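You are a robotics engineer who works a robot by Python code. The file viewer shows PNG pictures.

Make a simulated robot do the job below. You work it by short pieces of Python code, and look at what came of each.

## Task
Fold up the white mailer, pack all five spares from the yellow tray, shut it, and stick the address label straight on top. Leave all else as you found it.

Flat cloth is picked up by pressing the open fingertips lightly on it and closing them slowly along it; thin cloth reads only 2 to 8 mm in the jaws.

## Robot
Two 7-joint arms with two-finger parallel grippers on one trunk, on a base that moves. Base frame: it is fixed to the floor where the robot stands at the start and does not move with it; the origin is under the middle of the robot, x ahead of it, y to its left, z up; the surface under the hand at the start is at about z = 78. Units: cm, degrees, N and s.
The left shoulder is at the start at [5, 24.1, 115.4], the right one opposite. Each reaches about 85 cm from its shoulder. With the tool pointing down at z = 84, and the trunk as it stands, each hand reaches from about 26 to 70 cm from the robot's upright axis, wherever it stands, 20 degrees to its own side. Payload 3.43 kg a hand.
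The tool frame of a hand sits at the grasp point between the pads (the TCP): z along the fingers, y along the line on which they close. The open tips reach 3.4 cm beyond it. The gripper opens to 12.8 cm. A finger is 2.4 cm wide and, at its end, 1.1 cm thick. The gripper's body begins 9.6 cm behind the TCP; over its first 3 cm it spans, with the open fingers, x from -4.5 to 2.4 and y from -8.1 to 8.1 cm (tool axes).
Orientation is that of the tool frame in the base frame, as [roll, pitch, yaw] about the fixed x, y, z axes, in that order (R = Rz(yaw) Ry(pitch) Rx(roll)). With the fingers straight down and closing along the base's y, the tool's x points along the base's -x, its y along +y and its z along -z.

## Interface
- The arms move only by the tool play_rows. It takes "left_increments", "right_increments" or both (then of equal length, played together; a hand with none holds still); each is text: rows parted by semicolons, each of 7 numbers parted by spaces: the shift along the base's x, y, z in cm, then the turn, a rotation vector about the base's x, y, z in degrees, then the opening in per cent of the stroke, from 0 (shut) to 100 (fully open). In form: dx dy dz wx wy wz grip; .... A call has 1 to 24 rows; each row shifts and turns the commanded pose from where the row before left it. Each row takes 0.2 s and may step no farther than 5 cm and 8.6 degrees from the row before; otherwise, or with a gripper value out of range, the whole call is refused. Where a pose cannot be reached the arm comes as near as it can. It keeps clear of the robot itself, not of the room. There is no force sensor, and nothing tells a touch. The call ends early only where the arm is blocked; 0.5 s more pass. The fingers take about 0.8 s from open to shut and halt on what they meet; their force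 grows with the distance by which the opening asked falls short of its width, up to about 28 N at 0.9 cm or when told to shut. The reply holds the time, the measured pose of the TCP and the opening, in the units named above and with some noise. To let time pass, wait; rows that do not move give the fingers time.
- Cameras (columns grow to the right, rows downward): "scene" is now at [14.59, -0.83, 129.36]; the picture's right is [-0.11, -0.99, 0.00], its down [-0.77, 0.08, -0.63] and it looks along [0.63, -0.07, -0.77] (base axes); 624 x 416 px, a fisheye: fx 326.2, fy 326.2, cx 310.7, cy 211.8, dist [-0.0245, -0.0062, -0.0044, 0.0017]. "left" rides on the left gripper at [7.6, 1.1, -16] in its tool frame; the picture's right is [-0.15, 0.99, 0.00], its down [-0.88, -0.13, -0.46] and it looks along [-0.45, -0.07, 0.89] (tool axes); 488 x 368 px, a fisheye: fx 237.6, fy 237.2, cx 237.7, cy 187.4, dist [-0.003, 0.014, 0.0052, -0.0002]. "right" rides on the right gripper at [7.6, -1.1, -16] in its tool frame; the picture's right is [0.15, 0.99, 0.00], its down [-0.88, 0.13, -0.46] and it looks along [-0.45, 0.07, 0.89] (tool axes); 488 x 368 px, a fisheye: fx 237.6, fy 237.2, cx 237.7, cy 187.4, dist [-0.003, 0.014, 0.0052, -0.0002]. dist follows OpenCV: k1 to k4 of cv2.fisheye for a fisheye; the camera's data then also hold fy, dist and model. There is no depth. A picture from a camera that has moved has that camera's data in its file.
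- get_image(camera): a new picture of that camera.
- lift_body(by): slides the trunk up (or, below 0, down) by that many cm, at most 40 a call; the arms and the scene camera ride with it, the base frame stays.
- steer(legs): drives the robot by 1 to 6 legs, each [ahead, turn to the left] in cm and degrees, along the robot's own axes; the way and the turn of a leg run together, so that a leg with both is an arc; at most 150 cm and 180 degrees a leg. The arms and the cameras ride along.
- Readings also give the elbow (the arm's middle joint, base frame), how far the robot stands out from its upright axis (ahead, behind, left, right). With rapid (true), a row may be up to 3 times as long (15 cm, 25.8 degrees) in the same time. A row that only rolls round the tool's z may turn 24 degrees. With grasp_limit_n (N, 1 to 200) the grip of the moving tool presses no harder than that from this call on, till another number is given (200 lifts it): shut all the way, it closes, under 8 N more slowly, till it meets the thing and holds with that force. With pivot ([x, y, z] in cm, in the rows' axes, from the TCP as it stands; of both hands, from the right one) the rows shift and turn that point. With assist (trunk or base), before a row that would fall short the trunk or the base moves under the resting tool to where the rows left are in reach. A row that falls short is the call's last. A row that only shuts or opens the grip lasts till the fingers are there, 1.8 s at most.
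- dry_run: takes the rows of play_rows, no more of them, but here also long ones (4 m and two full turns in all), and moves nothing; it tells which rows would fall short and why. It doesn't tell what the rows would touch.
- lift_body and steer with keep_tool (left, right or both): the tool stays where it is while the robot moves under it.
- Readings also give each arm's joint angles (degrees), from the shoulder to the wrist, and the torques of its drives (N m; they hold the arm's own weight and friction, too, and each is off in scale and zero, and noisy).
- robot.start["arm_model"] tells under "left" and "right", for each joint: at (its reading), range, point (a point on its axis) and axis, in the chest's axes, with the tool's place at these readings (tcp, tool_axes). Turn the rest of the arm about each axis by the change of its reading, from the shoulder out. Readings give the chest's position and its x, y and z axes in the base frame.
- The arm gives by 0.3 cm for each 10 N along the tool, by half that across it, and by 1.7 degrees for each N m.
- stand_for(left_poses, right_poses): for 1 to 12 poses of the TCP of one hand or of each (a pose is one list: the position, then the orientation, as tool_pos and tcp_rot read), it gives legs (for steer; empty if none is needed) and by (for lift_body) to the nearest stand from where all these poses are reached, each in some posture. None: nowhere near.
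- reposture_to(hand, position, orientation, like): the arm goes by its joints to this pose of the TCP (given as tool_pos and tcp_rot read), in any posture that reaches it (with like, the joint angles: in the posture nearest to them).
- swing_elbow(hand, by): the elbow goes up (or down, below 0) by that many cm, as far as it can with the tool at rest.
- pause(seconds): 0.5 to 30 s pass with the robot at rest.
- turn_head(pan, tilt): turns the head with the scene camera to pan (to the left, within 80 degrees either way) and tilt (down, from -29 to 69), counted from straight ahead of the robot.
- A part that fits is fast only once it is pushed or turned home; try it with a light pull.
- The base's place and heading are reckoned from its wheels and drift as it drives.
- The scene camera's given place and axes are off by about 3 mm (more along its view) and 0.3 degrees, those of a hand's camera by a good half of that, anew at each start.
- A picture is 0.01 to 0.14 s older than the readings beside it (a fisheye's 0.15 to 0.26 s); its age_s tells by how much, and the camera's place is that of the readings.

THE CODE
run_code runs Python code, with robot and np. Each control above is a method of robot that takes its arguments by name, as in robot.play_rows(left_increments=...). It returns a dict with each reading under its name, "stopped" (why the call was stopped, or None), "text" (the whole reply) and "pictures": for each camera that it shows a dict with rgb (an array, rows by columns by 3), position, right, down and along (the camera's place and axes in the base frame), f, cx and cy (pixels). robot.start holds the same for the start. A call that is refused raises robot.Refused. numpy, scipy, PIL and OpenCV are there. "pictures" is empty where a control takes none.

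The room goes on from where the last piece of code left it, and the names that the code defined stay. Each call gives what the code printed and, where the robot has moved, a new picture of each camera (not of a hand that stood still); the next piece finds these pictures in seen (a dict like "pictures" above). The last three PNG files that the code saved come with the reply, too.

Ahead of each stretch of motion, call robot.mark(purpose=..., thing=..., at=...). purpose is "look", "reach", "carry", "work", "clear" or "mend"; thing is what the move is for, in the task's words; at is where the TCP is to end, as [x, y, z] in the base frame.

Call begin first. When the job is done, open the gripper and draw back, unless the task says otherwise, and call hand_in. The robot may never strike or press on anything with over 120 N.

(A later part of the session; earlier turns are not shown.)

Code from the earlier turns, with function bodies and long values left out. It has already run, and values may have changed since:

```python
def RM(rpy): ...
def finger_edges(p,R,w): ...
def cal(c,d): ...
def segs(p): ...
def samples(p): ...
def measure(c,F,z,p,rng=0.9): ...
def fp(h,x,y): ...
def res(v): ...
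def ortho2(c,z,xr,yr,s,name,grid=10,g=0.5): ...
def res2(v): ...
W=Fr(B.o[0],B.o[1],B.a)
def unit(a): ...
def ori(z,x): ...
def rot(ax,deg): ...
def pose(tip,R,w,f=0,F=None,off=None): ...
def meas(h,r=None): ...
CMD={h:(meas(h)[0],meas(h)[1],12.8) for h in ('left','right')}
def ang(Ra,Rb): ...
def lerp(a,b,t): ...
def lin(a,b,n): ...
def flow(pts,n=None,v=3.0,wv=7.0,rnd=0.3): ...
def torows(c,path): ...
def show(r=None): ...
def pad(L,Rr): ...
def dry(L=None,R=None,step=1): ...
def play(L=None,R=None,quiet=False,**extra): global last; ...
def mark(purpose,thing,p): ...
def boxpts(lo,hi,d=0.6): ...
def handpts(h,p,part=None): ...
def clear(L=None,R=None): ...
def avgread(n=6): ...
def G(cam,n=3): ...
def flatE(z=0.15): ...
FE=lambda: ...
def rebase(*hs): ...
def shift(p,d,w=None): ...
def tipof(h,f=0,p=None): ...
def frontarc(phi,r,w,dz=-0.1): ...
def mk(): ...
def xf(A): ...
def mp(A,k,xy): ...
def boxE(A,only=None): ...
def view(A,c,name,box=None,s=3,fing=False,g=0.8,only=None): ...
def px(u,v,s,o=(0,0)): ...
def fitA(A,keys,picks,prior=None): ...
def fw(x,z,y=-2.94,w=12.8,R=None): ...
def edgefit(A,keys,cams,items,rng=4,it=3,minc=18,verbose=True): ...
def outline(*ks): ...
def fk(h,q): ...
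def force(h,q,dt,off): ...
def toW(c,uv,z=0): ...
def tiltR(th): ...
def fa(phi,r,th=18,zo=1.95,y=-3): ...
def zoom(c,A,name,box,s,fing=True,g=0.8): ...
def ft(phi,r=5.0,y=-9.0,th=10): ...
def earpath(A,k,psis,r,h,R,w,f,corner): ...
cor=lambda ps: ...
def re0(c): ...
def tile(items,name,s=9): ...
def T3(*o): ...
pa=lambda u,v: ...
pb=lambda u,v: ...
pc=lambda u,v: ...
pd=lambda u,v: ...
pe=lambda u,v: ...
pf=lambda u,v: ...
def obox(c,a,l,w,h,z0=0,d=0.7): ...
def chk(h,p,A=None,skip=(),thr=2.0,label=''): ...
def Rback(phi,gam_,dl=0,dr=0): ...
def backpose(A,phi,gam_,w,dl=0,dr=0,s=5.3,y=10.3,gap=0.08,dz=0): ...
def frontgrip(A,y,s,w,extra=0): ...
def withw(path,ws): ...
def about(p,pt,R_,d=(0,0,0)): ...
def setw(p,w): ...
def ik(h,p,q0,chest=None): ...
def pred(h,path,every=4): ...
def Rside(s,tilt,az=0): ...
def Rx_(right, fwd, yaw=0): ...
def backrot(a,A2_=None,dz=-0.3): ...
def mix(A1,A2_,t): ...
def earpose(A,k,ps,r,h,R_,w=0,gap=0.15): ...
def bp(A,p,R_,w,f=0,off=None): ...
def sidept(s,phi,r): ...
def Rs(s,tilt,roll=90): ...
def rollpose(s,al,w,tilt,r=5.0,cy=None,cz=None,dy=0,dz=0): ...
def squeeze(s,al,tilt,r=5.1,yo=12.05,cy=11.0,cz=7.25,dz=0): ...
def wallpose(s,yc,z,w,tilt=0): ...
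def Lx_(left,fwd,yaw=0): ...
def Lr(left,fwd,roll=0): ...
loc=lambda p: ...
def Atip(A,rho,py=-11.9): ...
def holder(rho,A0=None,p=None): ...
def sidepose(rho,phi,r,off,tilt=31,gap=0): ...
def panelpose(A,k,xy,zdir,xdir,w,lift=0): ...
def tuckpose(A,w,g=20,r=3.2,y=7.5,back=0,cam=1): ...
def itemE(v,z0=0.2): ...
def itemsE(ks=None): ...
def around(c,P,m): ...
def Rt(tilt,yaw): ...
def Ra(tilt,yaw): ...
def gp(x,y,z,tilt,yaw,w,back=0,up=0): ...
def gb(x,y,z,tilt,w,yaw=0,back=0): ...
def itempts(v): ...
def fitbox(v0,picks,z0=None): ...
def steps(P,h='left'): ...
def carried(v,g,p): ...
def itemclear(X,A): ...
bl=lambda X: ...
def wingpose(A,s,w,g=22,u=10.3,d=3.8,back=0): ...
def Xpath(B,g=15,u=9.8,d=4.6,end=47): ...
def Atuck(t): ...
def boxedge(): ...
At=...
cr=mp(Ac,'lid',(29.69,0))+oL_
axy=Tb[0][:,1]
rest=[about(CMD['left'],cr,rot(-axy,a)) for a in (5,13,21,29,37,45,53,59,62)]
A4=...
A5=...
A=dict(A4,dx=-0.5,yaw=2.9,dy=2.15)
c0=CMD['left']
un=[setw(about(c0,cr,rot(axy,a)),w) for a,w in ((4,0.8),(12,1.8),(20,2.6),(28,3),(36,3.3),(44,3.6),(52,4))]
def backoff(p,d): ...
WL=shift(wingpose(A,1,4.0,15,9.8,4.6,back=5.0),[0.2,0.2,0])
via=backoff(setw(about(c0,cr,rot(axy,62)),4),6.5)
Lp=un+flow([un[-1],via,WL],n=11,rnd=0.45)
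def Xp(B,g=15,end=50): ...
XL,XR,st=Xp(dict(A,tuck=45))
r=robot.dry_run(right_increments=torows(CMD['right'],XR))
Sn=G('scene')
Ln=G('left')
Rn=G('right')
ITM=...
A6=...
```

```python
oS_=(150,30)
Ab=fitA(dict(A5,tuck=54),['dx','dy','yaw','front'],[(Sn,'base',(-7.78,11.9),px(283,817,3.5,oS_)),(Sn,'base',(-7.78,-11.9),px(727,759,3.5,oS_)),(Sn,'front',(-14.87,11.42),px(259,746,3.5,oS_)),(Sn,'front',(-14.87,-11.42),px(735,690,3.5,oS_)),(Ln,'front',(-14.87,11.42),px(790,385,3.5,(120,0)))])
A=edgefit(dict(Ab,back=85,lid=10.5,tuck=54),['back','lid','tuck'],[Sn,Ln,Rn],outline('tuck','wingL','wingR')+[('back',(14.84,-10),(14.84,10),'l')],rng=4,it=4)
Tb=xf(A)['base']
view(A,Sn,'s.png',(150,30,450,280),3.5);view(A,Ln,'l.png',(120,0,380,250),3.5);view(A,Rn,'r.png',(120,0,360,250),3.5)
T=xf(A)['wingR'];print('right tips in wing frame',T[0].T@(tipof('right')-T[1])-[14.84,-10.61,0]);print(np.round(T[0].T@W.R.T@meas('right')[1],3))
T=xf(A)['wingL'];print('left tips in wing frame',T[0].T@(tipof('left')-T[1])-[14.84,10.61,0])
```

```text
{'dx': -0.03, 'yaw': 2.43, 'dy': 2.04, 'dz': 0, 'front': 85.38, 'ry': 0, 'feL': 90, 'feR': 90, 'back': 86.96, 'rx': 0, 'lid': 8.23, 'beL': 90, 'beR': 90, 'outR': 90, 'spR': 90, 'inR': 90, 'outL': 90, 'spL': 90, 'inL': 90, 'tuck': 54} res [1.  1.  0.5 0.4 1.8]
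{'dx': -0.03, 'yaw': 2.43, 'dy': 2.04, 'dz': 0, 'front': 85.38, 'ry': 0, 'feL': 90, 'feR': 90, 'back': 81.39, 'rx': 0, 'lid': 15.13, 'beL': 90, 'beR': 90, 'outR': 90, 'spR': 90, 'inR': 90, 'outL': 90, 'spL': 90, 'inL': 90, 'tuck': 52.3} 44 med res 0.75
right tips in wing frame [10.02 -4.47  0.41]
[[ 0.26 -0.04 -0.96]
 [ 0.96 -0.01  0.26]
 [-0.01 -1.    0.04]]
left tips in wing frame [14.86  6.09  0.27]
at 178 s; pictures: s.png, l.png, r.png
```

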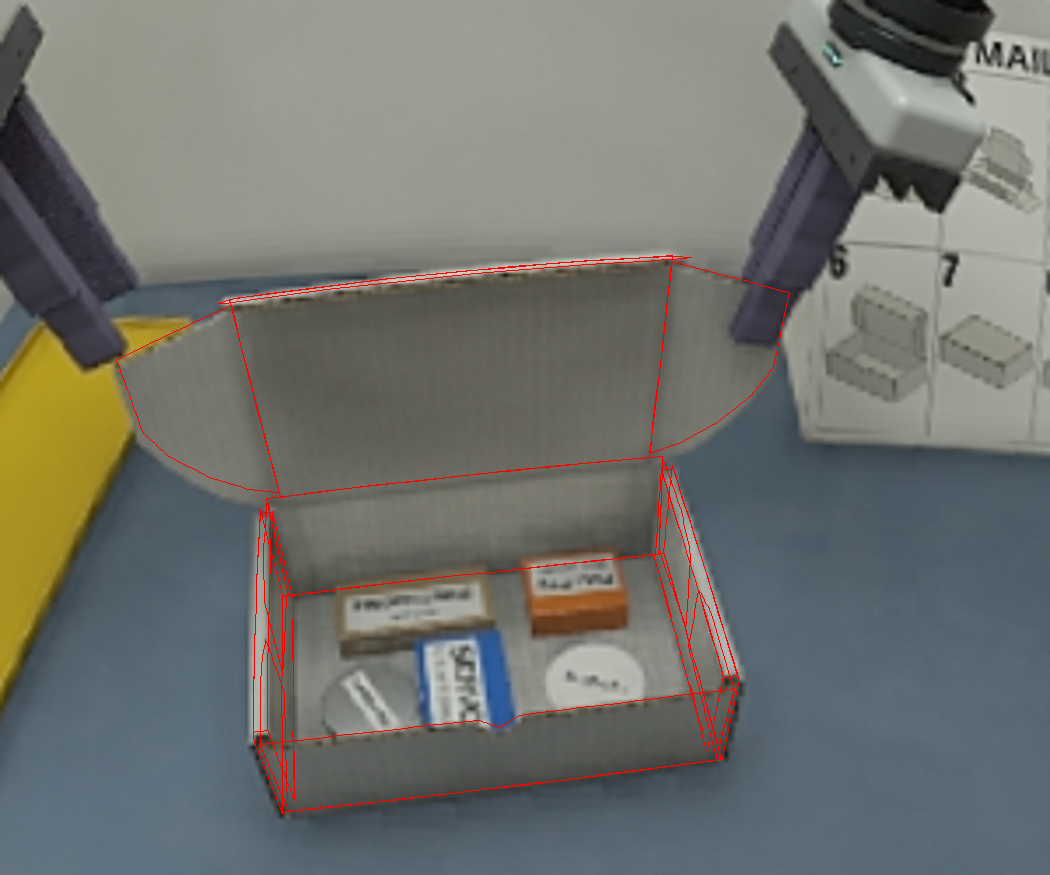

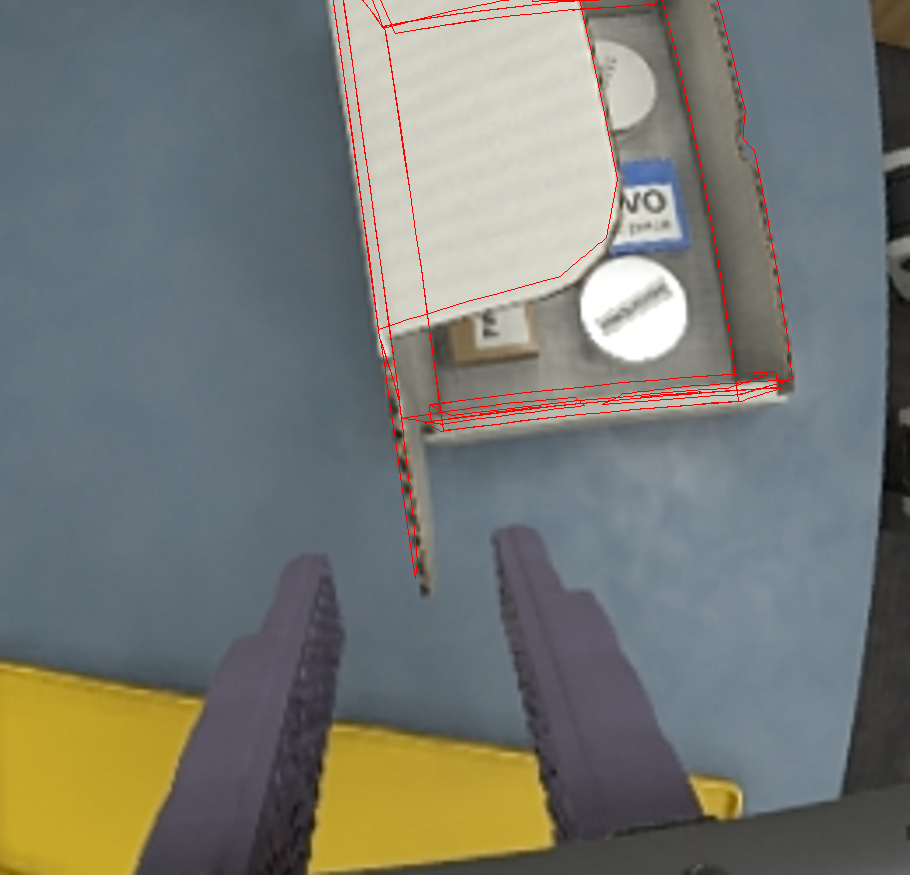

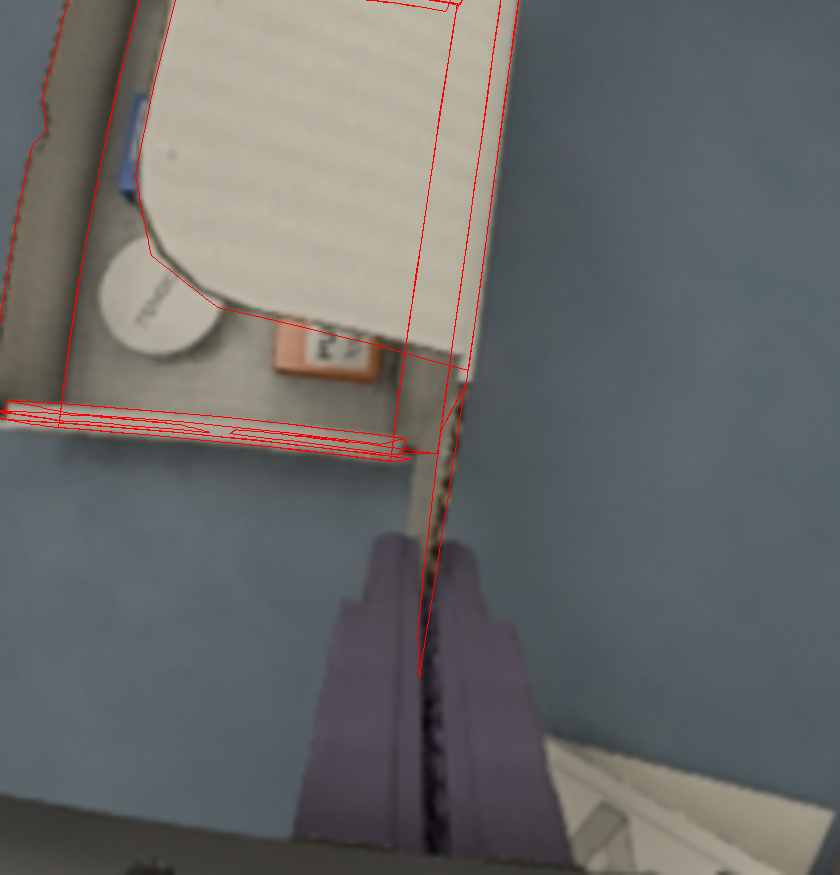

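```python
A.update(dx=-0.2,dy=2.25,yaw=2.43,back=86.5,lid=7.9,tuck=54);Tb=xf(A)['base']
T=xf(A)['wingR'];print('right tips in wing frame',T[0].T@(tipof('right')-T[1])-[14.84,-10.61,0])
gW,uW,dW=15.5,9.9,5.3
oL_=[0.15,0.2,-0.12];oR_=[0.12,0.18,-0.03]
WLp=shift(wingpose(A,1,3.0,gW,uW,dW),oL_);WRp=shift(wingpose(A,-1,1.0,gW,uW,dW),oR_)
Lp=flow([CMD['left'],WLp],n=4)+[setw(WLp,1.0),setw(WLp,0),setw(WLp,0),setw(WLp,0)];Lp=withw(Lp,[4,3.5,3,3,1,0,0,0])
Rp=[setw(CMD['right'],1.0)]*3+[WRp,WRp,setw(WRp,0),setw(WRp,0),setw(WRp,0)]
print(np.linalg.norm(WRp[0]-CMD['right'][0]),ang(WRp[1],CMD['right'][1]))
mark('reach','both wings of the white mailer lid',WLp)
play(Lp,Rp)
Sn=G('scene');Ln=G('left');Rn=G('right')
view(A,Sn,'s.png',(150,30,450,280),3.5);view(A,Ln,'l.png',(120,0,380,250),3.5);view(A,Rn,'r.png',(120,0,360,250),3.5)
for h,k,s in (('left','wingL',1),('right','wingR',-1)):
    T=xf(A)[k];print(h,T[0].T@(tipof(h)-T[1])-[14.84,s*10.61,0])
```

```text
right tips in wing frame [ 9.87 -4.68 -0.02]
0.710331238186938 0.5998162308526164
left tip [ 6.41 18.54 17.11] err [-0.17 -0.1   0.09] [-0.14 -0.23  0.33] w 0.20/0.00 q [ 91  30 -80  67 -84  86 -51] tq [17.96 -2.11  6.52  1.13  0.32 -0.22 -0.14] elb [-21.23  41.68  37.95]
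right tip [  7.79 -13.31  17.08] err [-0.08 -0.18 -0.03] [ 0.35 -0.01  0.32] w 0.16/0.00 q [ 95  29 -88  58 -76  85 -63] tq [16.96 -2.09  4.56 -1.63  0.12 -0.53  0.26] elb [-20.69 -33.79  39.88]
t 180.6 stopped None chest z 115.34
left [ 9.87  5.39 -0.  ]
right [ 9.84 -5.28 -0.03]
at 181 s; pictures: scene, right, left, s.png, l.png, r.png
```

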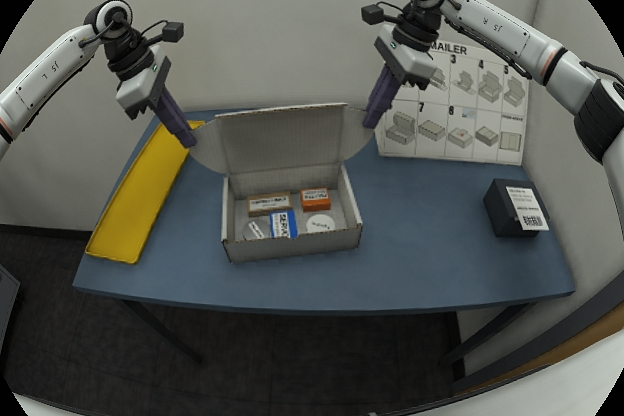

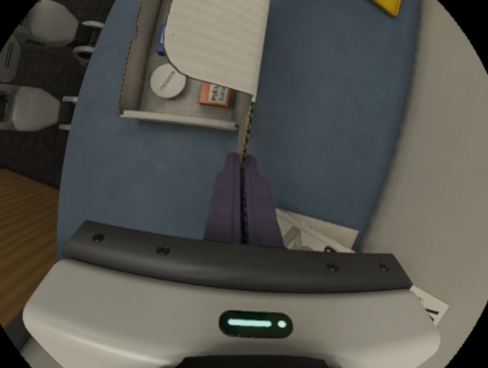

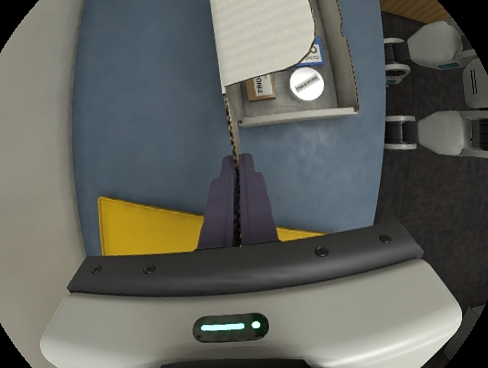

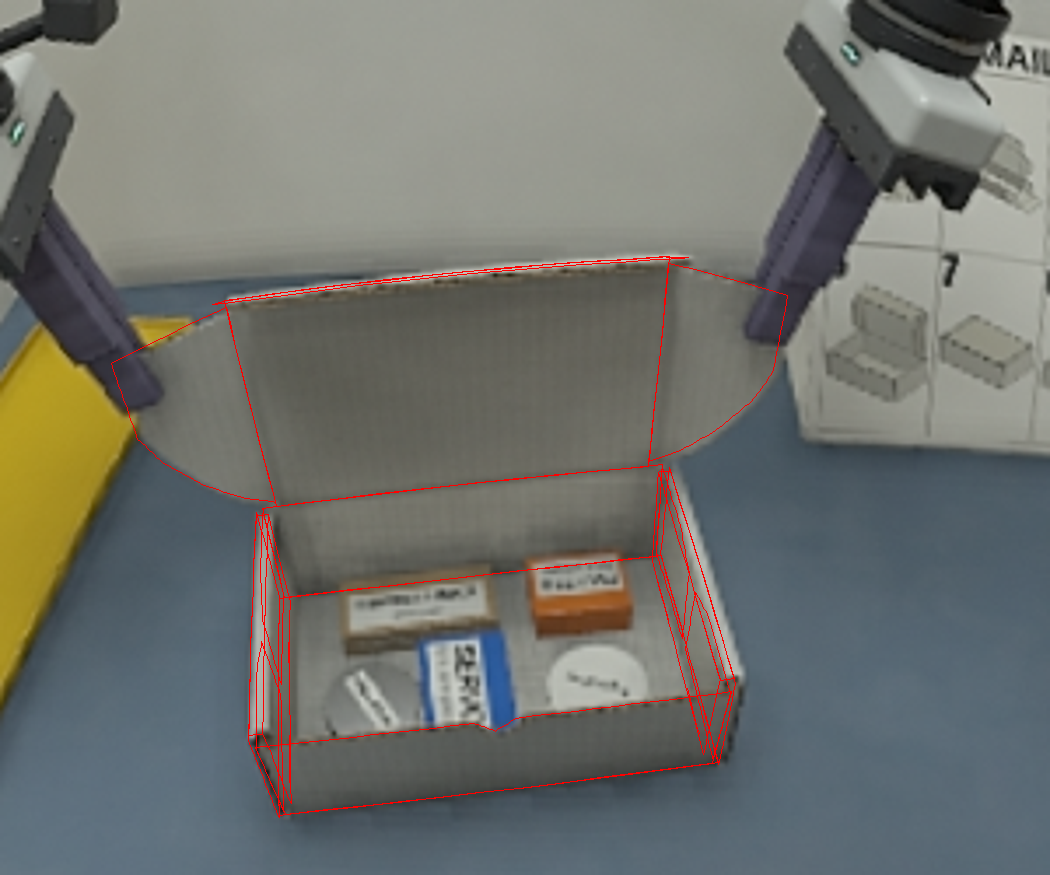

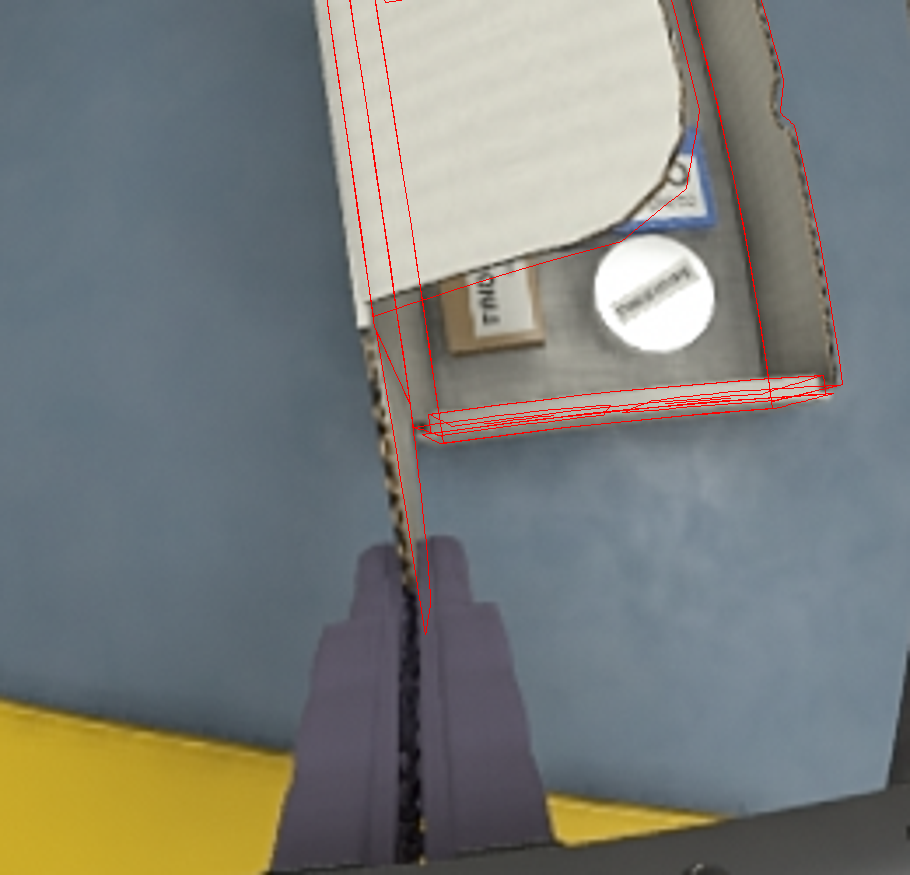

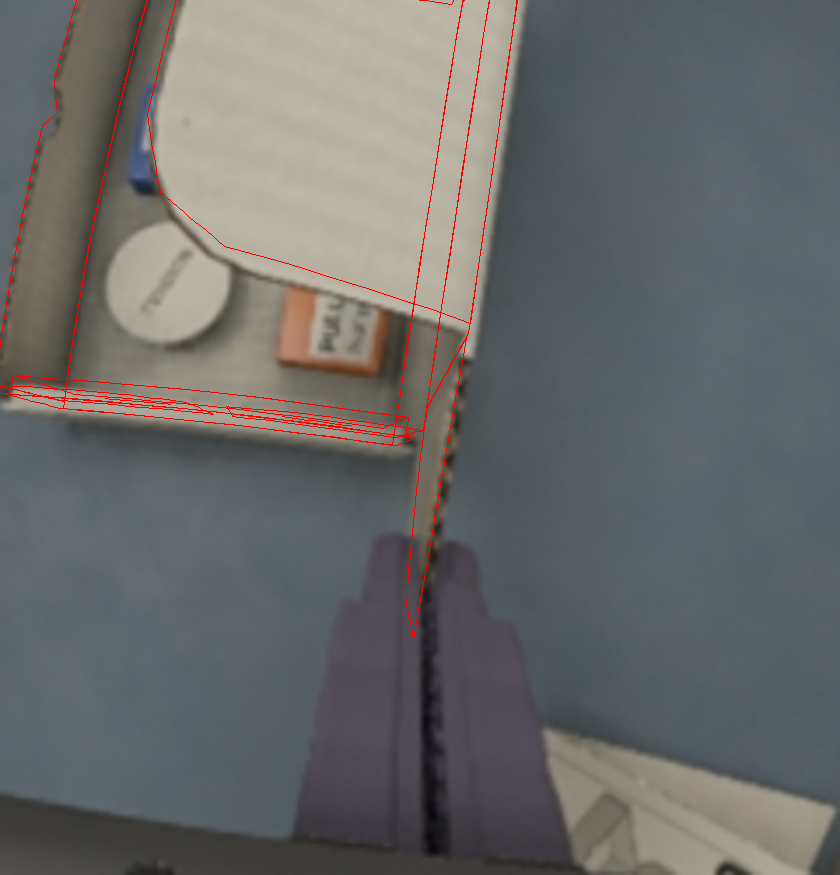

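```python
Ac_=edgefit(dict(A,dx=0.1,dy=1.95),['dx','dy','yaw','lid','tuck'],[Sn,Ln,Rn],outline('tuck','wingL','wingR','front'),rng=4,it=4)
A.update(dy=Ac_['dy'],yaw=2.43)
def attach(h,k,A0):
    m=meas(h);T0=xf(A0)[k];d=CMD[h][0]-m[0];Rl=T0[0].T@W.R.T@CMD[h][1];pl=T0[0].T@(W.l(m[0])-T0[1]);w=CMD[h][2]
    def f(a):
        T=xf(a)[k];return (W.w(T[0]@pl+T[1])+d,W.R@T[0]@Rl,w)
    return f
fL=attach('left','wingL',A);fR=attach('right','wingR',A)
for h,k,s in (('left','wingL',1),('right','wingR',-1)):
    T=xf(A)[k];print(h,T[0].T@(tipof(h)-T[1])-[14.84,s*10.61,0])
def Ax_(wg_,ab):
    t=np.clip((ab-94.4)/20,0,1);b=86.5+2.5*t;return dict(A,wingL=wg_,wingR=wg_,back=b,lid=ab-b)
k1=[(3,94.4),(10,94.4),(18,94.4),(26,94.4),(34,94.4),(42,94.5),(50,94.8),(58,95.3),(66,96),(74,97),(81.5,98.5),(88.5,100.5),(94,103),(97,105.5)]
k2=[(97,108),(97,113),(97,118.5),(97,124),(97,129),(97,133.5),(97,137),(97,139)]
XL=[fL(Ax_(*k)) for k in k1+k2];XR=[fR(Ax_(*k)) for k in k1+k2]
for k,p,q in list(zip(k1+k2,XL,XR))[9::2]+[(k2[-1],XL[-1],XR[-1])]:
    chk('left',p,Ax_(*k),skip=('wingL',),thr=2,label='L'+str(k));chk('right',q,Ax_(*k),skip=('wingR',),thr=2,label='R')
steps(XL);steps(XR,'right');clear(XL,XR);r=dry(XL,XR)
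```

```text
{'dx': -0.08, 'yaw': 2.07, 'dy': 2.04, 'dz': 0, 'front': 85.38, 'ry': 0, 'feL': 90, 'feR': 90, 'back': 86.5, 'rx': 0, 'lid': 7.38, 'beL': 90, 'beR': 90, 'outR': 90, 'spR': 90, 'inR': 90, 'outL': 90, 'spL': 90, 'inL': 90, 'tuck': 56.11} 47 med res 0.29
left [ 9.87  5.6  -0.01]
right [ 9.84 -5.07 -0.04]
L(74, 97) f:  | b: 
R f: tuck 1.5 | b: 
L(88.5, 100.5) f: tuck 1.4 | b: 
R f: tuck 0.9 | b: 
L(97, 105.5) f: tuck 1.0 | b: 
R f: tuck 0.5 | b: 
L(97, 113) f: tuck 1.0 | b: 
R f: tuck 0.5 | b: 
L(97, 124) f: tuck 1.0 | b: 
R f: tuck 0.5 | b: 
L(97, 133.5) f: tuck 1.1 | b: 
R f: tuck 0.5 | b: 
L(97, 139) f: spL 1.0 inL 1.0 tuck 1.1 feL 1.2 outL 1.3 | b: 
R f: tuck 0.5 spR 1.5 inR 1.5 feR 1.7 outR 1.7 | b: 
L(97, 139) f: spL 1.0 inL 1.0 tuck 1.1 feL 1.2 outL 1.3 | b: 
R f: tuck 0.5 spR 1.5 inR 1.5 feR 1.7 outR 1.7 | b: 
22 rows; max step 1.4 cm 8.1 deg
22 rows; max step 1.4 cm 8.1 deg
hand-hand [21.7 20.9 20.  19.2 18.4 17.6 17.  16.4 13.9 11.5  9.5  7.7  5.4  4.   4.   4.   4.   4.   4.   4.   4.   4. ] body over table L 10.4 R 10.9
every row is in reach
at 181 s; pictures: scene
```

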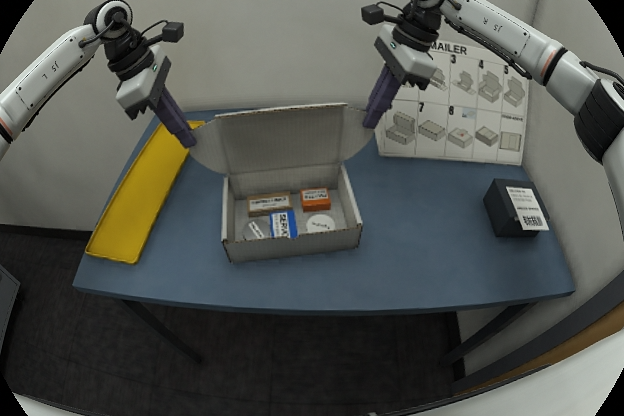

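```python
mark('work','both wings of the white mailer lid',XL[len(k1)-1])
play(XL[:len(k1)],XR[:len(k1)])
Sn=G('scene');Ln=G('left');Rn=G('right');Ae=Ax_(*k1[-1])
view(Ae,Sn,'s.png',(150,30,450,280),3.5);view(Ae,Ln,'l.png',None,2);view(Ae,Rn,'r.png',None,2)
```

```text
left tip [-0.77 11.8  15.34] err [-0.21 -0.26  0.12] [ 0.04 -0.33  0.47] w 0.20/0.00 q [  92   27  -90  110 -119   90   93] tq [14.56 -2.62  7.86  0.51 -0.73 -0.38 -0.3 ] elb [-20.5   39.61  38.65]
right tip [ 0.5  -8.1  15.53] err [-0.2  -0.29  0.09] [-0.17 -0.21 -0.37] w 0.16/0.00 q [ 102   34 -101  111 -114   78   87] tq [11.28 -2.3   4.28 -0.24  0.02 -0.78  0.05] elb [-22.18 -36.29  42.47]
t 183.9 stopped None chest z 115.3
at 184 s; pictures: scene, right, left, s.png, l.png, r.png
```

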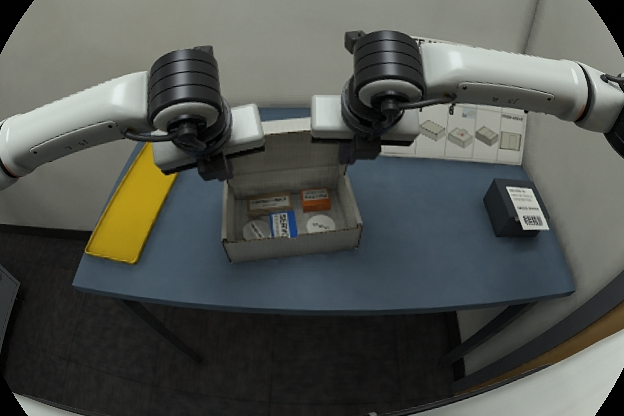

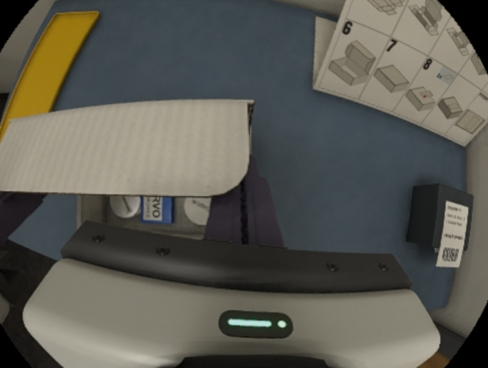

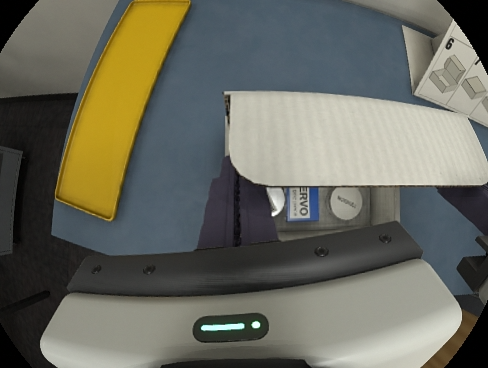

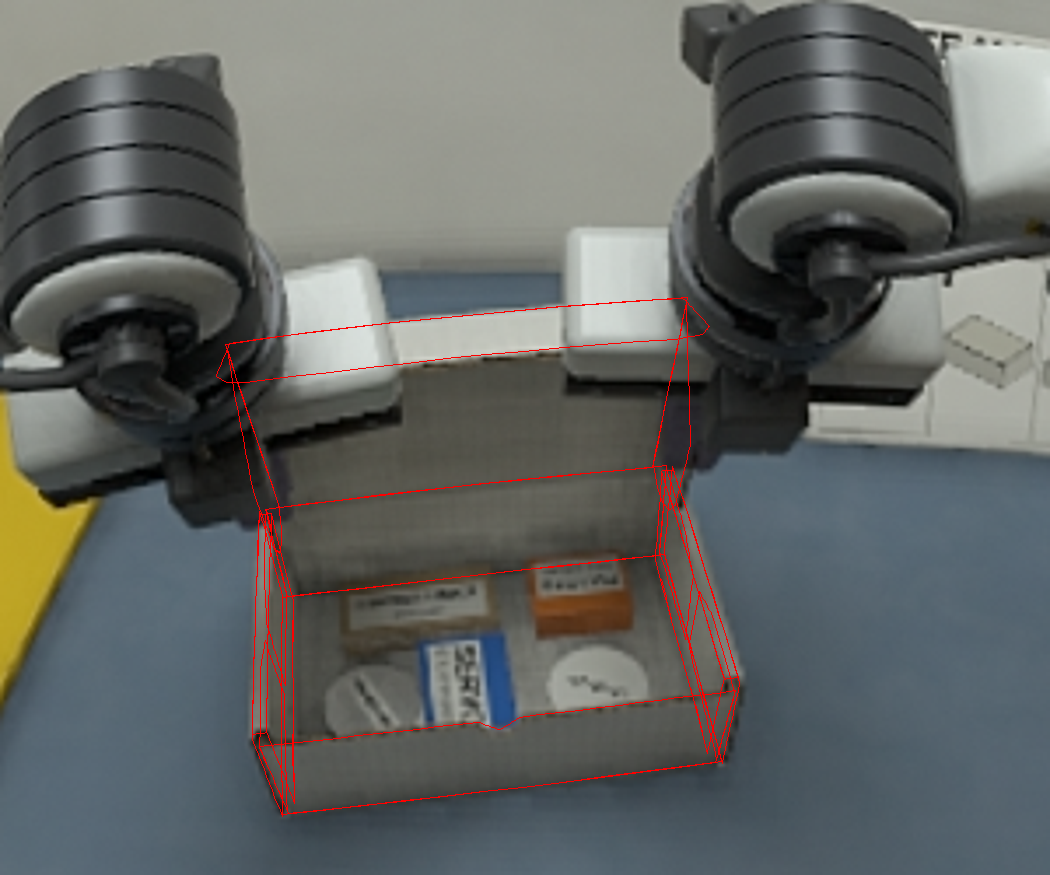

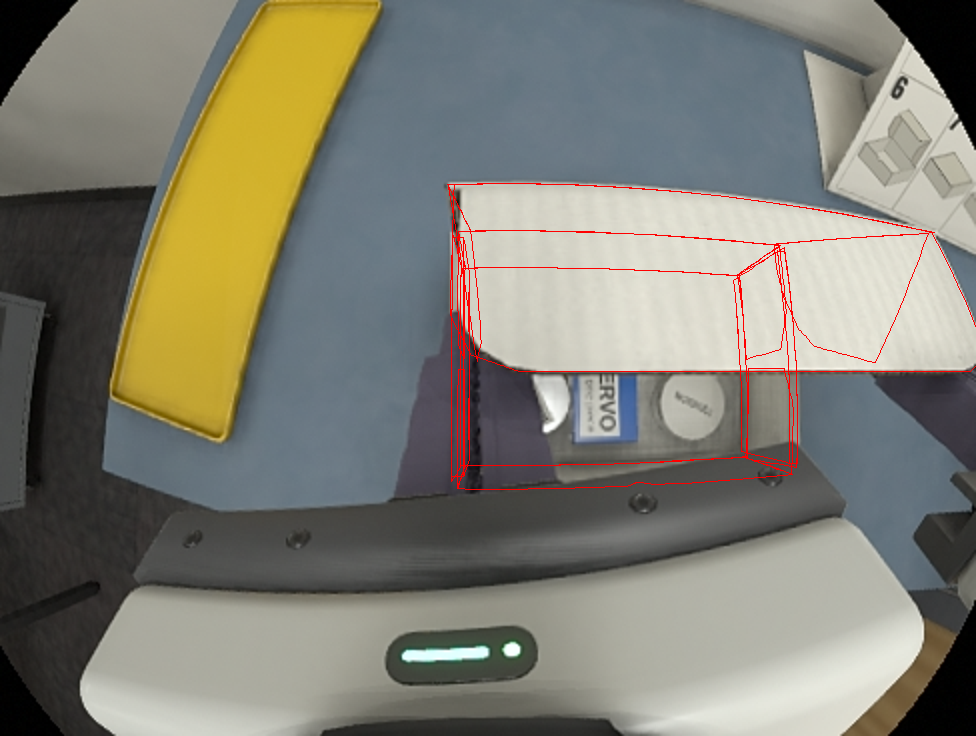

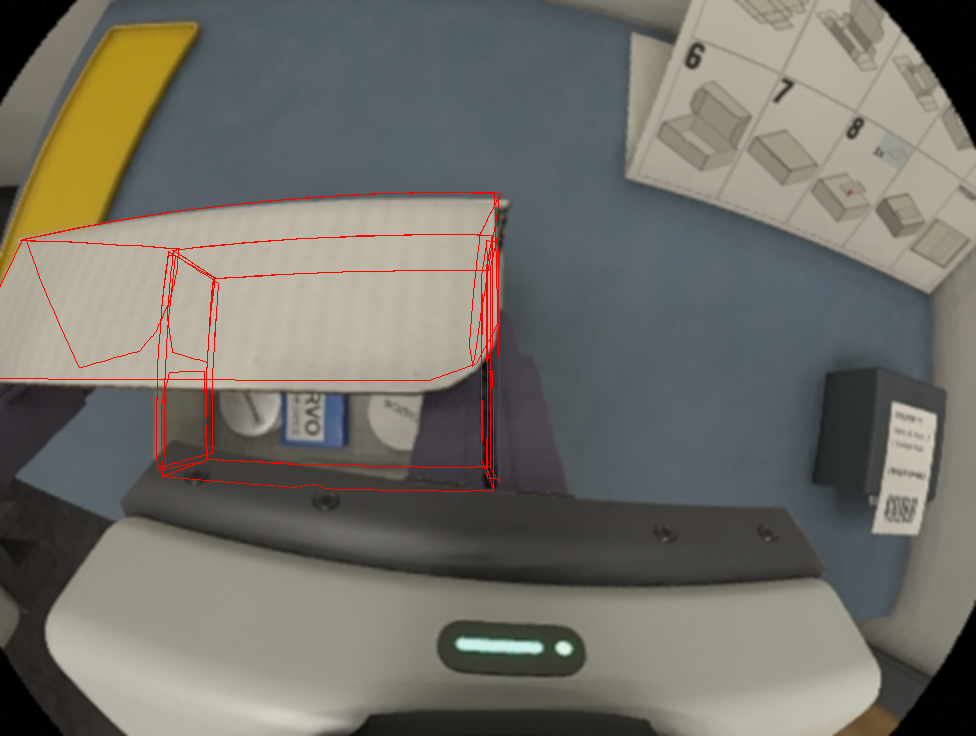

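```python
mark('work','lid of the white mailer',XL[-1])
play(XL[len(k1):],XR[len(k1):])
Sn=G('scene');Ln=G('left');Rn=G('right');Ae=Ax_(*k2[-1])
view(Ae,Sn,'s.png',(150,60,450,310),3.5);view(Ae,Ln,'l.png',None,2);view(Ae,Rn,'r.png',None,2)
```

```text
left tip [-3.98 11.79  9.63] err [-0.18 -0.14  0.13] [-0.29 -0.64  0.46] w 0.20/0.00 q [  91   14 -127  125 -164  102  137] tq [11.88 -3.4   5.46  1.47 -1.02  0.15 -0.34] elb [-18.18  33.4   36.64]
right tip [-2.85 -8.11 10.14] err [-0.18 -0.18  0.15] [ 0.17 -0.77 -0.03] w 0.16/0.00 q [ 108   11 -145  130 -164   89  153] tq [ 9.15 -0.63  1.53  1.08 -0.04 -0.12  0.35] elb [-18.97 -25.43  44.99]
t 186.2 stopped None chest z 115.26
at 186 s; pictures: scene, right, left, s.png, l.png, r.png
```

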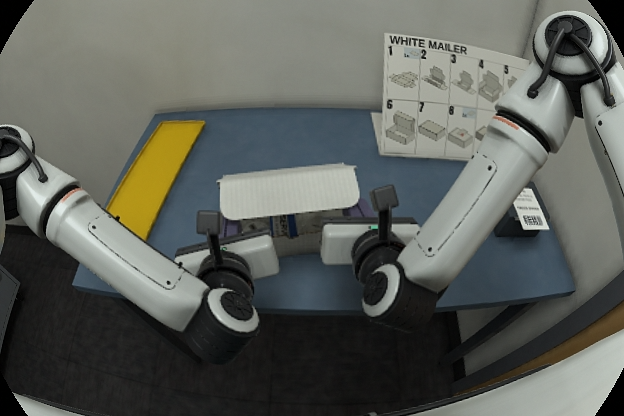

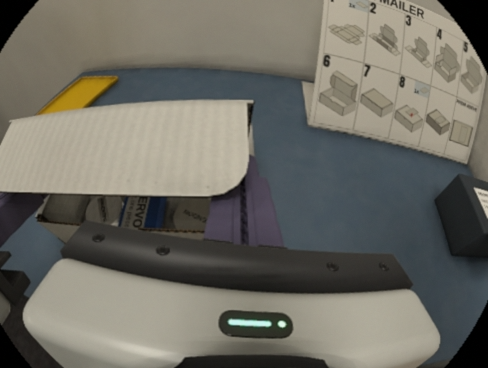

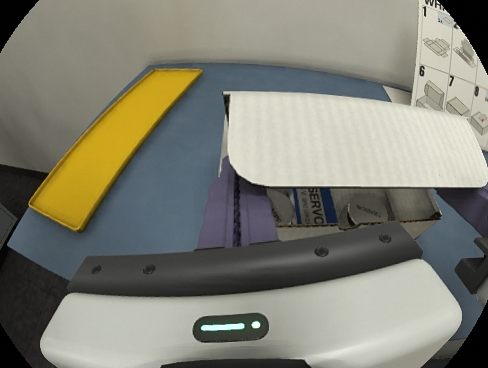

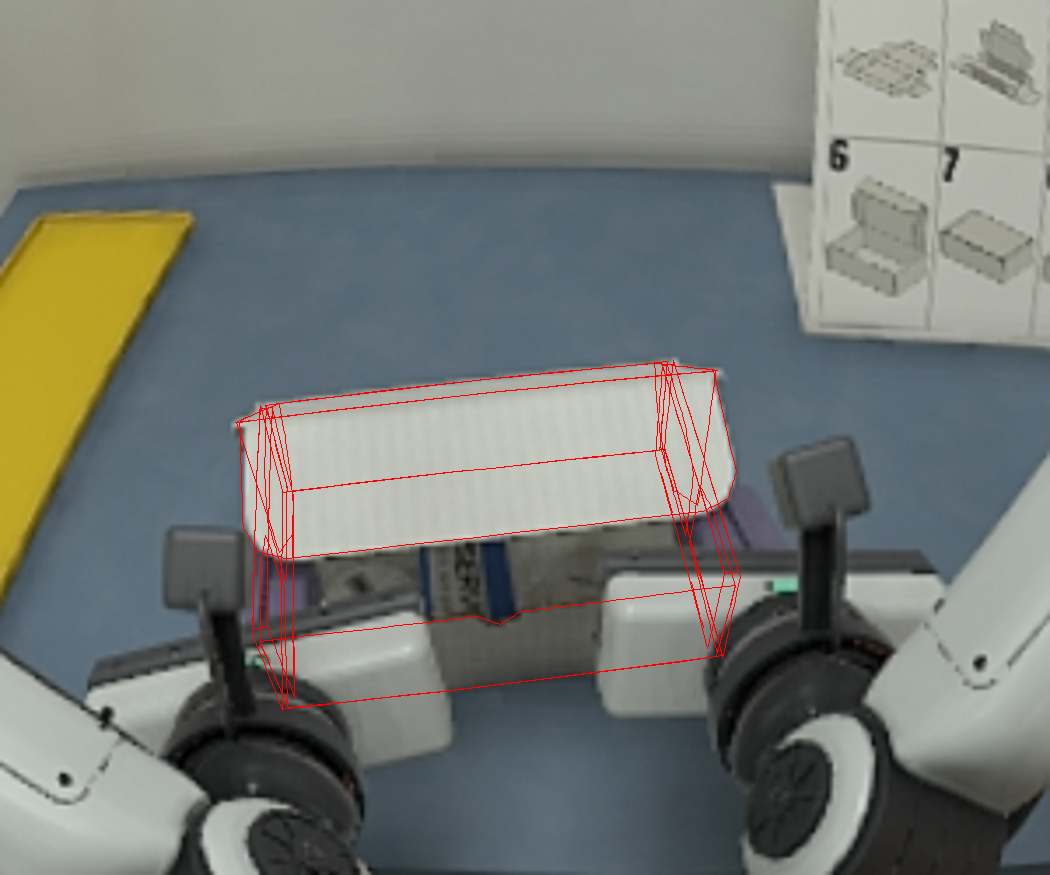

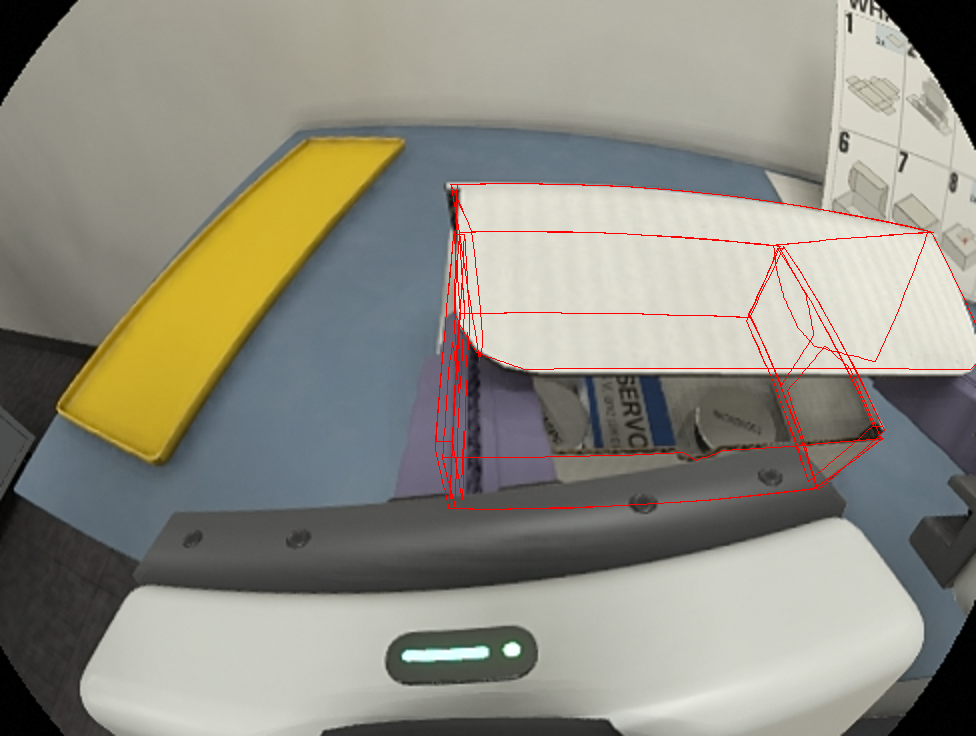

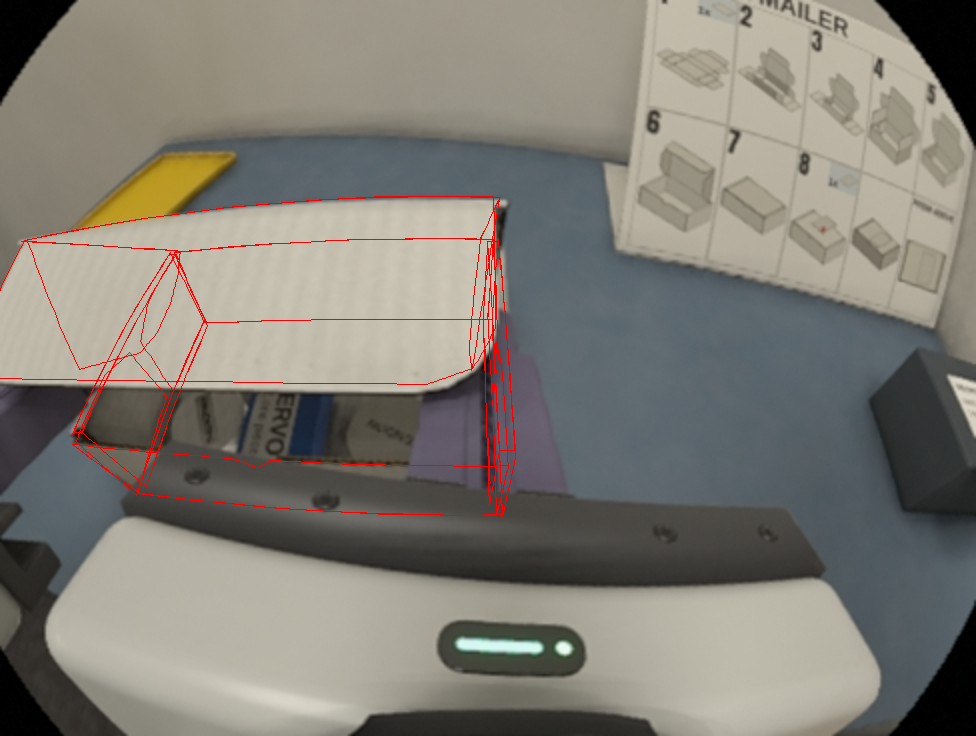

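```python
Ae=Ax_(*k2[-1])
A7=edgefit(dict(Ae,tuck=57),['dx','dy','yaw','lid','tuck'],[Sn,Ln,Rn],outline('front','tuck')+[('lid',(29.69,-10),(29.69,10),'e'),('back',(14.84,-10),(14.84,10),'e')],rng=4,it=4)
A=dict(Ae,tuck=57)
def St(beta,th,back=89,**k): return dict(A,back=back,lid=180-beta-back,tuck=th,wingL=89,wingR=89,**k)
def cornerpose(S,a,b,lean=14,ga=0,gb_=0,y=0.5,up=0):
    T=xf(S);Pa=mp(S,'lid',(29.69-a,y))-T['lid'][0][:,2]*(0.17+ga);Pb=mp(S,'tuck',(29.69+b,y))-T['tuck'][0][:,2]*(0.17+gb_)
    yt=unit(Pb-Pa);ey=T['base'][0][:,1];z=np.cross(yt,ey);z=z if z[2]<0 else -z
    z2=unit(z*np.cos(np.radians(lean))-ey*np.sin(np.radians(lean)));R_=np.stack([np.cross(yt,z2),yt,z2],1)
    return pose((Pa+Pb)/2-z*(1.2*np.sin(np.radians(lean))+up),R_,float(np.linalg.norm(Pb-Pa)))
S0=St(41,57);Tb=xf(A)['base']
C0=cornerpose(S0,2.8,4.4,gb_=0.5);print(np.round(Tb[0].T@W.R.T@C0[1],2),C0[2],loc(C0))
c0=CMD['left']
w1=shift(setw(c0,1.5),[0,0.7,0]);w2=backoff(shift(setw(c0,1.5),[0,1.3,0.1]),3.0)
R3=lerp(c0,C0,0.12)[1];w3=pose(tipof('left',0,w2)+[-1.2,3.6,2.2],W.R.T@R3,1.5)
w4=pose([-7.5,15,19.5],W.R.T@lerp(c0,C0,0.42)[1],3.5);w5=pose(tipof('left',0,C0)+[-0.8,2.5,5.2],W.R.T@lerp(c0,C0,0.85)[1],C0[2]+0.6)
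C0u=cornerpose(S0,2.8,4.4,gb_=0.5,up=1.2)
Lp=[w1,lerp(w1,w2,0.45)]+flow([lerp(w1,w2,0.45),w2,w3,w4,w5,C0u],n=17,rnd=0.4)
for p in Lp: chk('left',p,S0,thr=2,label=str(loc(p))+' w%.1f'%p[2])
steps(Lp);clear(Lp,None);r=dry(Lp)
```

```text
{'dx': -0.15, 'yaw': 1.8, 'dy': 1.93, 'dz': 0, 'front': 85.38, 'ry': 0, 'feL': 90, 'feR': 90, 'back': np.float64(89.0), 'rx': 0, 'lid': 50.27, 'beL': 90, 'beR': 90, 'outR': 90, 'spR': 90, 'inR': 90, 'outL': 90, 'spL': 90, 'inL': 90, 'tuck': 56.13, 'wingL': 97, 'wingR': 97} 105 med res 0.25
[[ 0.04 -0.99 -0.16]
 [-0.97  0.   -0.24]
 [ 0.24  0.17 -0.96]] 6.736095322304421 [-4.5  0.5 16.1]
[-3.2 10.7  9.4] w1.5 f: wingL 0.6 tuck 0.7 spL 1.0 outL 1.0 inL 1.1 feL 1.1 | b: 
[-4.4 10.9 10. ] w1.5 f: wingL 0.4 tuck 0.7 spL 1.6 outL 1.6 inL 1.7 feL 1.8 | b: 
[-5.7 11.3 10.8] w1.5 f: wingL 0.2 tuck 0.7 | b: 
[-6.4 13.2 12. ] w1.5 f: tuck 1.1 wingL 1.4 | b: 
[-6.8 14.5 13.2] w1.6 f:  | b: 
[-6.8 14.4 14.6] w2.0 f: tuck 1.9 | b: 
[-6.7 14.  16. ] w2.4 f: tuck 1.5 | b: 
[-6.7 13.7 17.4] w2.9 f: tuck 1.7 | b: 
[-6.7 13.1 18.5] w3.3 f:  | b: 
[-6.5 12.1 19.3] w3.8 f:  | b: 
[-6.4 10.8 19.8] w4.4 f:  | b: 
[-6.1  9.2 20.1] w4.9 f:  | b: 
[-5.9  7.7 20.4] w5.5 f:  | b: 
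[-5.7  6.1 20.6] w6.1 f:  | b: 
[-5.5  4.7 21. ] w6.7 f:  | b: 
[-5.2  3.3 20.9] w7.1 f:  | b: 
[-4.9  2.1 19.8] w7.1 f:  | b: 
[-4.5  1.  18.1] w6.9 f: lid 1.7 | b: 
[-4.3  0.5 17.3] w6.7 f: lid 1.2 tuck 1.8 | b: 
19 rows; max step 2.6 cm 7.1 deg
hand-hand [ 4.7  4.9  5.4  8.6 11.5 12.8 13.7 14.8 14.3 13.2 11.9 10.5  9.1  8.   7.   6.3  5.4  4.9  4.9] body over table L 10.4 R 10.9
left hand would fall short: row 6, 7, 8 (row 6: joint 4, 5 at its end (1 is at the shoulder); short by 1.6 cm and 7.0 degrees; another posture of the arm reaches the last pose; with assist the robot looks for a place from which the rows are in reach)
at 186 s; pictures: scene
```

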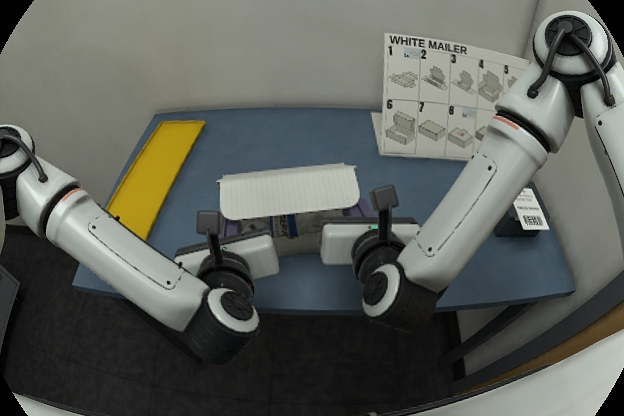

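```python
A.update(yaw=2.2,dx=-0.2,dy=2.0);S0=St(41,56.5);Tb=xf(A)['base']
C0=cornerpose(S0,2.8,4.4,gb_=0.5);C0u=cornerpose(S0,2.8,4.4,gb_=0.5,up=1.2)
R0=W.R.T@c0[1]
def wrist(p): return W.l(p[0]-23.6*p[1][:,2])
w2=backoff(shift(setw(c0,1.4),[0,1.2,0.0]),2.9)
for yaw3,pit3,pit4 in ((7,0,17),(9,3,20)):
    w3=pose(tipof('left',0,w2)+[-0.2,3.9,0.6],rot('z',yaw3)@rot('y',pit3)@R0,1.0)
    w4=pose([-6.3,16.5,15.0],rot('z',yaw3-4)@rot('y',pit4)@R0,1.5)
    w4b=pose([-6.5,14,20.0],W.R.T@lerp(w4,C0,0.35)[1],3.5)
    w5=pose(tipof('left',0,C0)+[-0.8,2.5,4.6],W.R.T@lerp(w4,C0,0.85)[1],C0[2]+0.6)
    Lp=[w1,lerp(w1,w2,0.45)]+flow([lerp(w1,w2,0.45),w2,w3,w4,w4b,w5,C0u],n=19,rnd=0.4)
    for p in Lp[2:13]: chk('left',p,S0,thr=1.6,label=str(loc(p))+' w%.1f wr %.1f'%(p[2],np.linalg.norm(wrist(p)-[-49.2,27.3,37.3])))
    steps(Lp);clear(Lp,None);r=dry(Lp)
```

```text
[-5.7 11.4 10.7] w1.4 wr 28.8 f: wingL 0.2 tuck 0.9 | b: 
[-5.8 14.6 11.3] w1.1 wr 28.0 f:  | b: 
[-5.7 14.9 12.8] w1.2 wr 27.0 f:  | b: 
[-5.6 14.7 14.3] w1.4 wr 26.9 f:  | b: 
[-5.5 14.4 15.6] w1.8 wr 26.9 f:  | b: 
[-5.6 13.8 16.6] w2.2 wr 26.9 f: tuck 1.3 | b: 
[-5.6 13.3 17.6] w2.6 wr 27.2 f: tuck 1.1 | b: 
[-5.7 12.8 18.6] w3.0 wr 28.1 f:  | b: 
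[-5.7 12.  19.3] w3.4 wr 29.5 f:  | b: 
[-5.7 11.  19.8] w3.9 wr 31.2 f:  | b: 
[-5.6  9.8 20.1] w4.4 wr 33.3 f:  | b: 
21 rows; max step 2.9 cm 7.6 deg
hand-hand [ 4.7  4.9  5.3  6.9  7.9  8.7  9.5 10.5 11.8 13.2 13.6 12.8 11.5 10.2  8.9  7.8  6.9  6.2  5.4  4.9  4.9] body over table L 10.4 R 10.9
every row is in reach
[-5.7 11.4 10.7] w1.4 wr 28.8 f: wingL 0.2 tuck 0.8 | b: 
[-5.8 14.3 11.2] w1.1 wr 28.4 f:  | b: 
[-5.7 14.9 12.6] w1.2 wr 27.7 f:  | b: 
[-5.6 14.8 14.2] w1.4 wr 27.8 f:  | b: 
[-5.5 14.4 15.5] w1.7 wr 28.1 f:  | b: 
[-5.6 13.9 16.5] w2.1 wr 28.0 f: tuck 1.4 | b: 
[-5.6 13.4 17.6] w2.5 wr 28.3 f: tuck 1.1 | b: 
[-5.7 12.8 18.5] w3.0 wr 29.0 f:  | b: 
[-5.7 12.1 19.3] w3.4 wr 30.3 f:  | b: 
[-5.7 11.1 19.8] w3.9 wr 31.9 f:  | b: 
[-5.6  9.9 20.1] w4.4 wr 33.9 f:  | b: 
21 rows; max step 2.7 cm 7.7 deg
hand-hand [ 4.7  4.9  5.2  6.4  7.4  8.3  9.2 10.2 11.5 12.9 13.6 12.8 11.6 10.2  9.   7.9  6.9  6.2  5.4  4.9  4.9] body over table L 10.4 R 10.9
every row is in reach
at 186 s; pictures: scene
```

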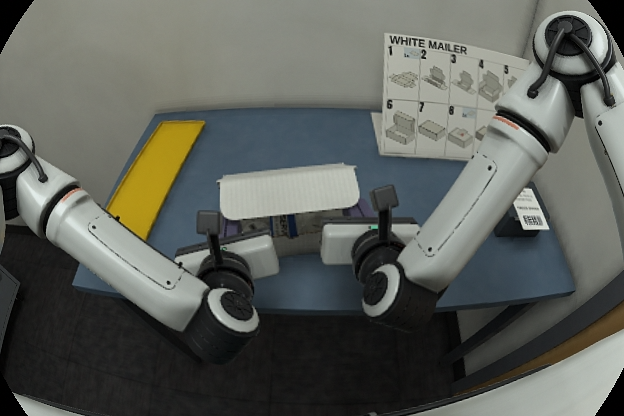

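```python
w2=backoff(shift(setw(c0,1.4),[0,1.3,0.0]),3.7)
w3=pose(tipof('left',0,w2)+[-0.1,3.9,0.5],rot('z',10)@rot('y',4)@R0,1.0)
w4=pose([-6.4,16.9,15.2],rot('z',6)@rot('y',22)@R0,1.5)
w4b=pose([-6.5,14.8,20.2],W.R.T@lerp(w4,C0,0.35)[1],3.3)
w5=pose(tipof('left',0,C0)+[-0.8,2.5,4.6],W.R.T@lerp(w4,C0,0.85)[1],C0[2]+0.6)
Lp=[w1,lerp(w1,w2,0.45),lerp(w1,w2,0.95)]+flow([w2,w3,w4,w4b,w5,C0u],n=18,rnd=0.4)
for p in Lp[1:13]: chk('left',p,S0,thr=2,label=str(loc(p))+' w%.1f wr %.1f'%(p[2],np.linalg.norm(wrist(p)-[-49.2,27.3,37.3])))
steps(Lp);clear(Lp,None);r=dry(Lp)
```

```text
[-4.7 11.  10.1] w1.5 wr 29.9 f: wingL 0.4 tuck 0.8 spL 1.7 outL 1.7 inL 1.8 feL 1.9 | b: 
[-6.3 11.2 10.9] w1.4 wr 28.3 f: wingL 0.8 tuck 0.9 | b: 
[-6.5 12.8 11.2] w1.2 wr 28.1 f: tuck 0.9 wingL 1.1 | b: 
[-6.4 15.  11.9] w1.1 wr 27.9 f:  | b: 
[-6.  15.1 13.4] w1.3 wr 27.6 f: tuck 2.0 | b: 
[-5.7 15.  14.9] w1.5 wr 28.2 f: tuck 2.0 | b: 
[-5.6 14.7 16.1] w1.9 wr 28.4 f:  | b: 
[-5.6 14.2 17.2] w2.2 wr 28.5 f: tuck 1.7 | b: 
[-5.7 13.8 18.3] w2.6 wr 29.0 f: tuck 1.9 | b: 
[-5.7 13.1 19.2] w3.0 wr 30.1 f:  | b: 
[-5.7 12.2 19.8] w3.5 wr 31.6 f:  | b: 
[-5.6 11.  20.2] w4.1 wr 33.5 f:  | b: 
21 rows; max step 2.3 cm 8.1 deg
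hand-hand [ 4.7  4.9  5.2  5.8  6.8  7.9  8.9 10.  11.3 12.8 14.2 14.  12.7 11.2  9.7  8.4  7.2  6.3  5.5  4.9  4.9] body over table L 10.4 R 10.9
every row is in reach
at 186 s; pictures: scene
```

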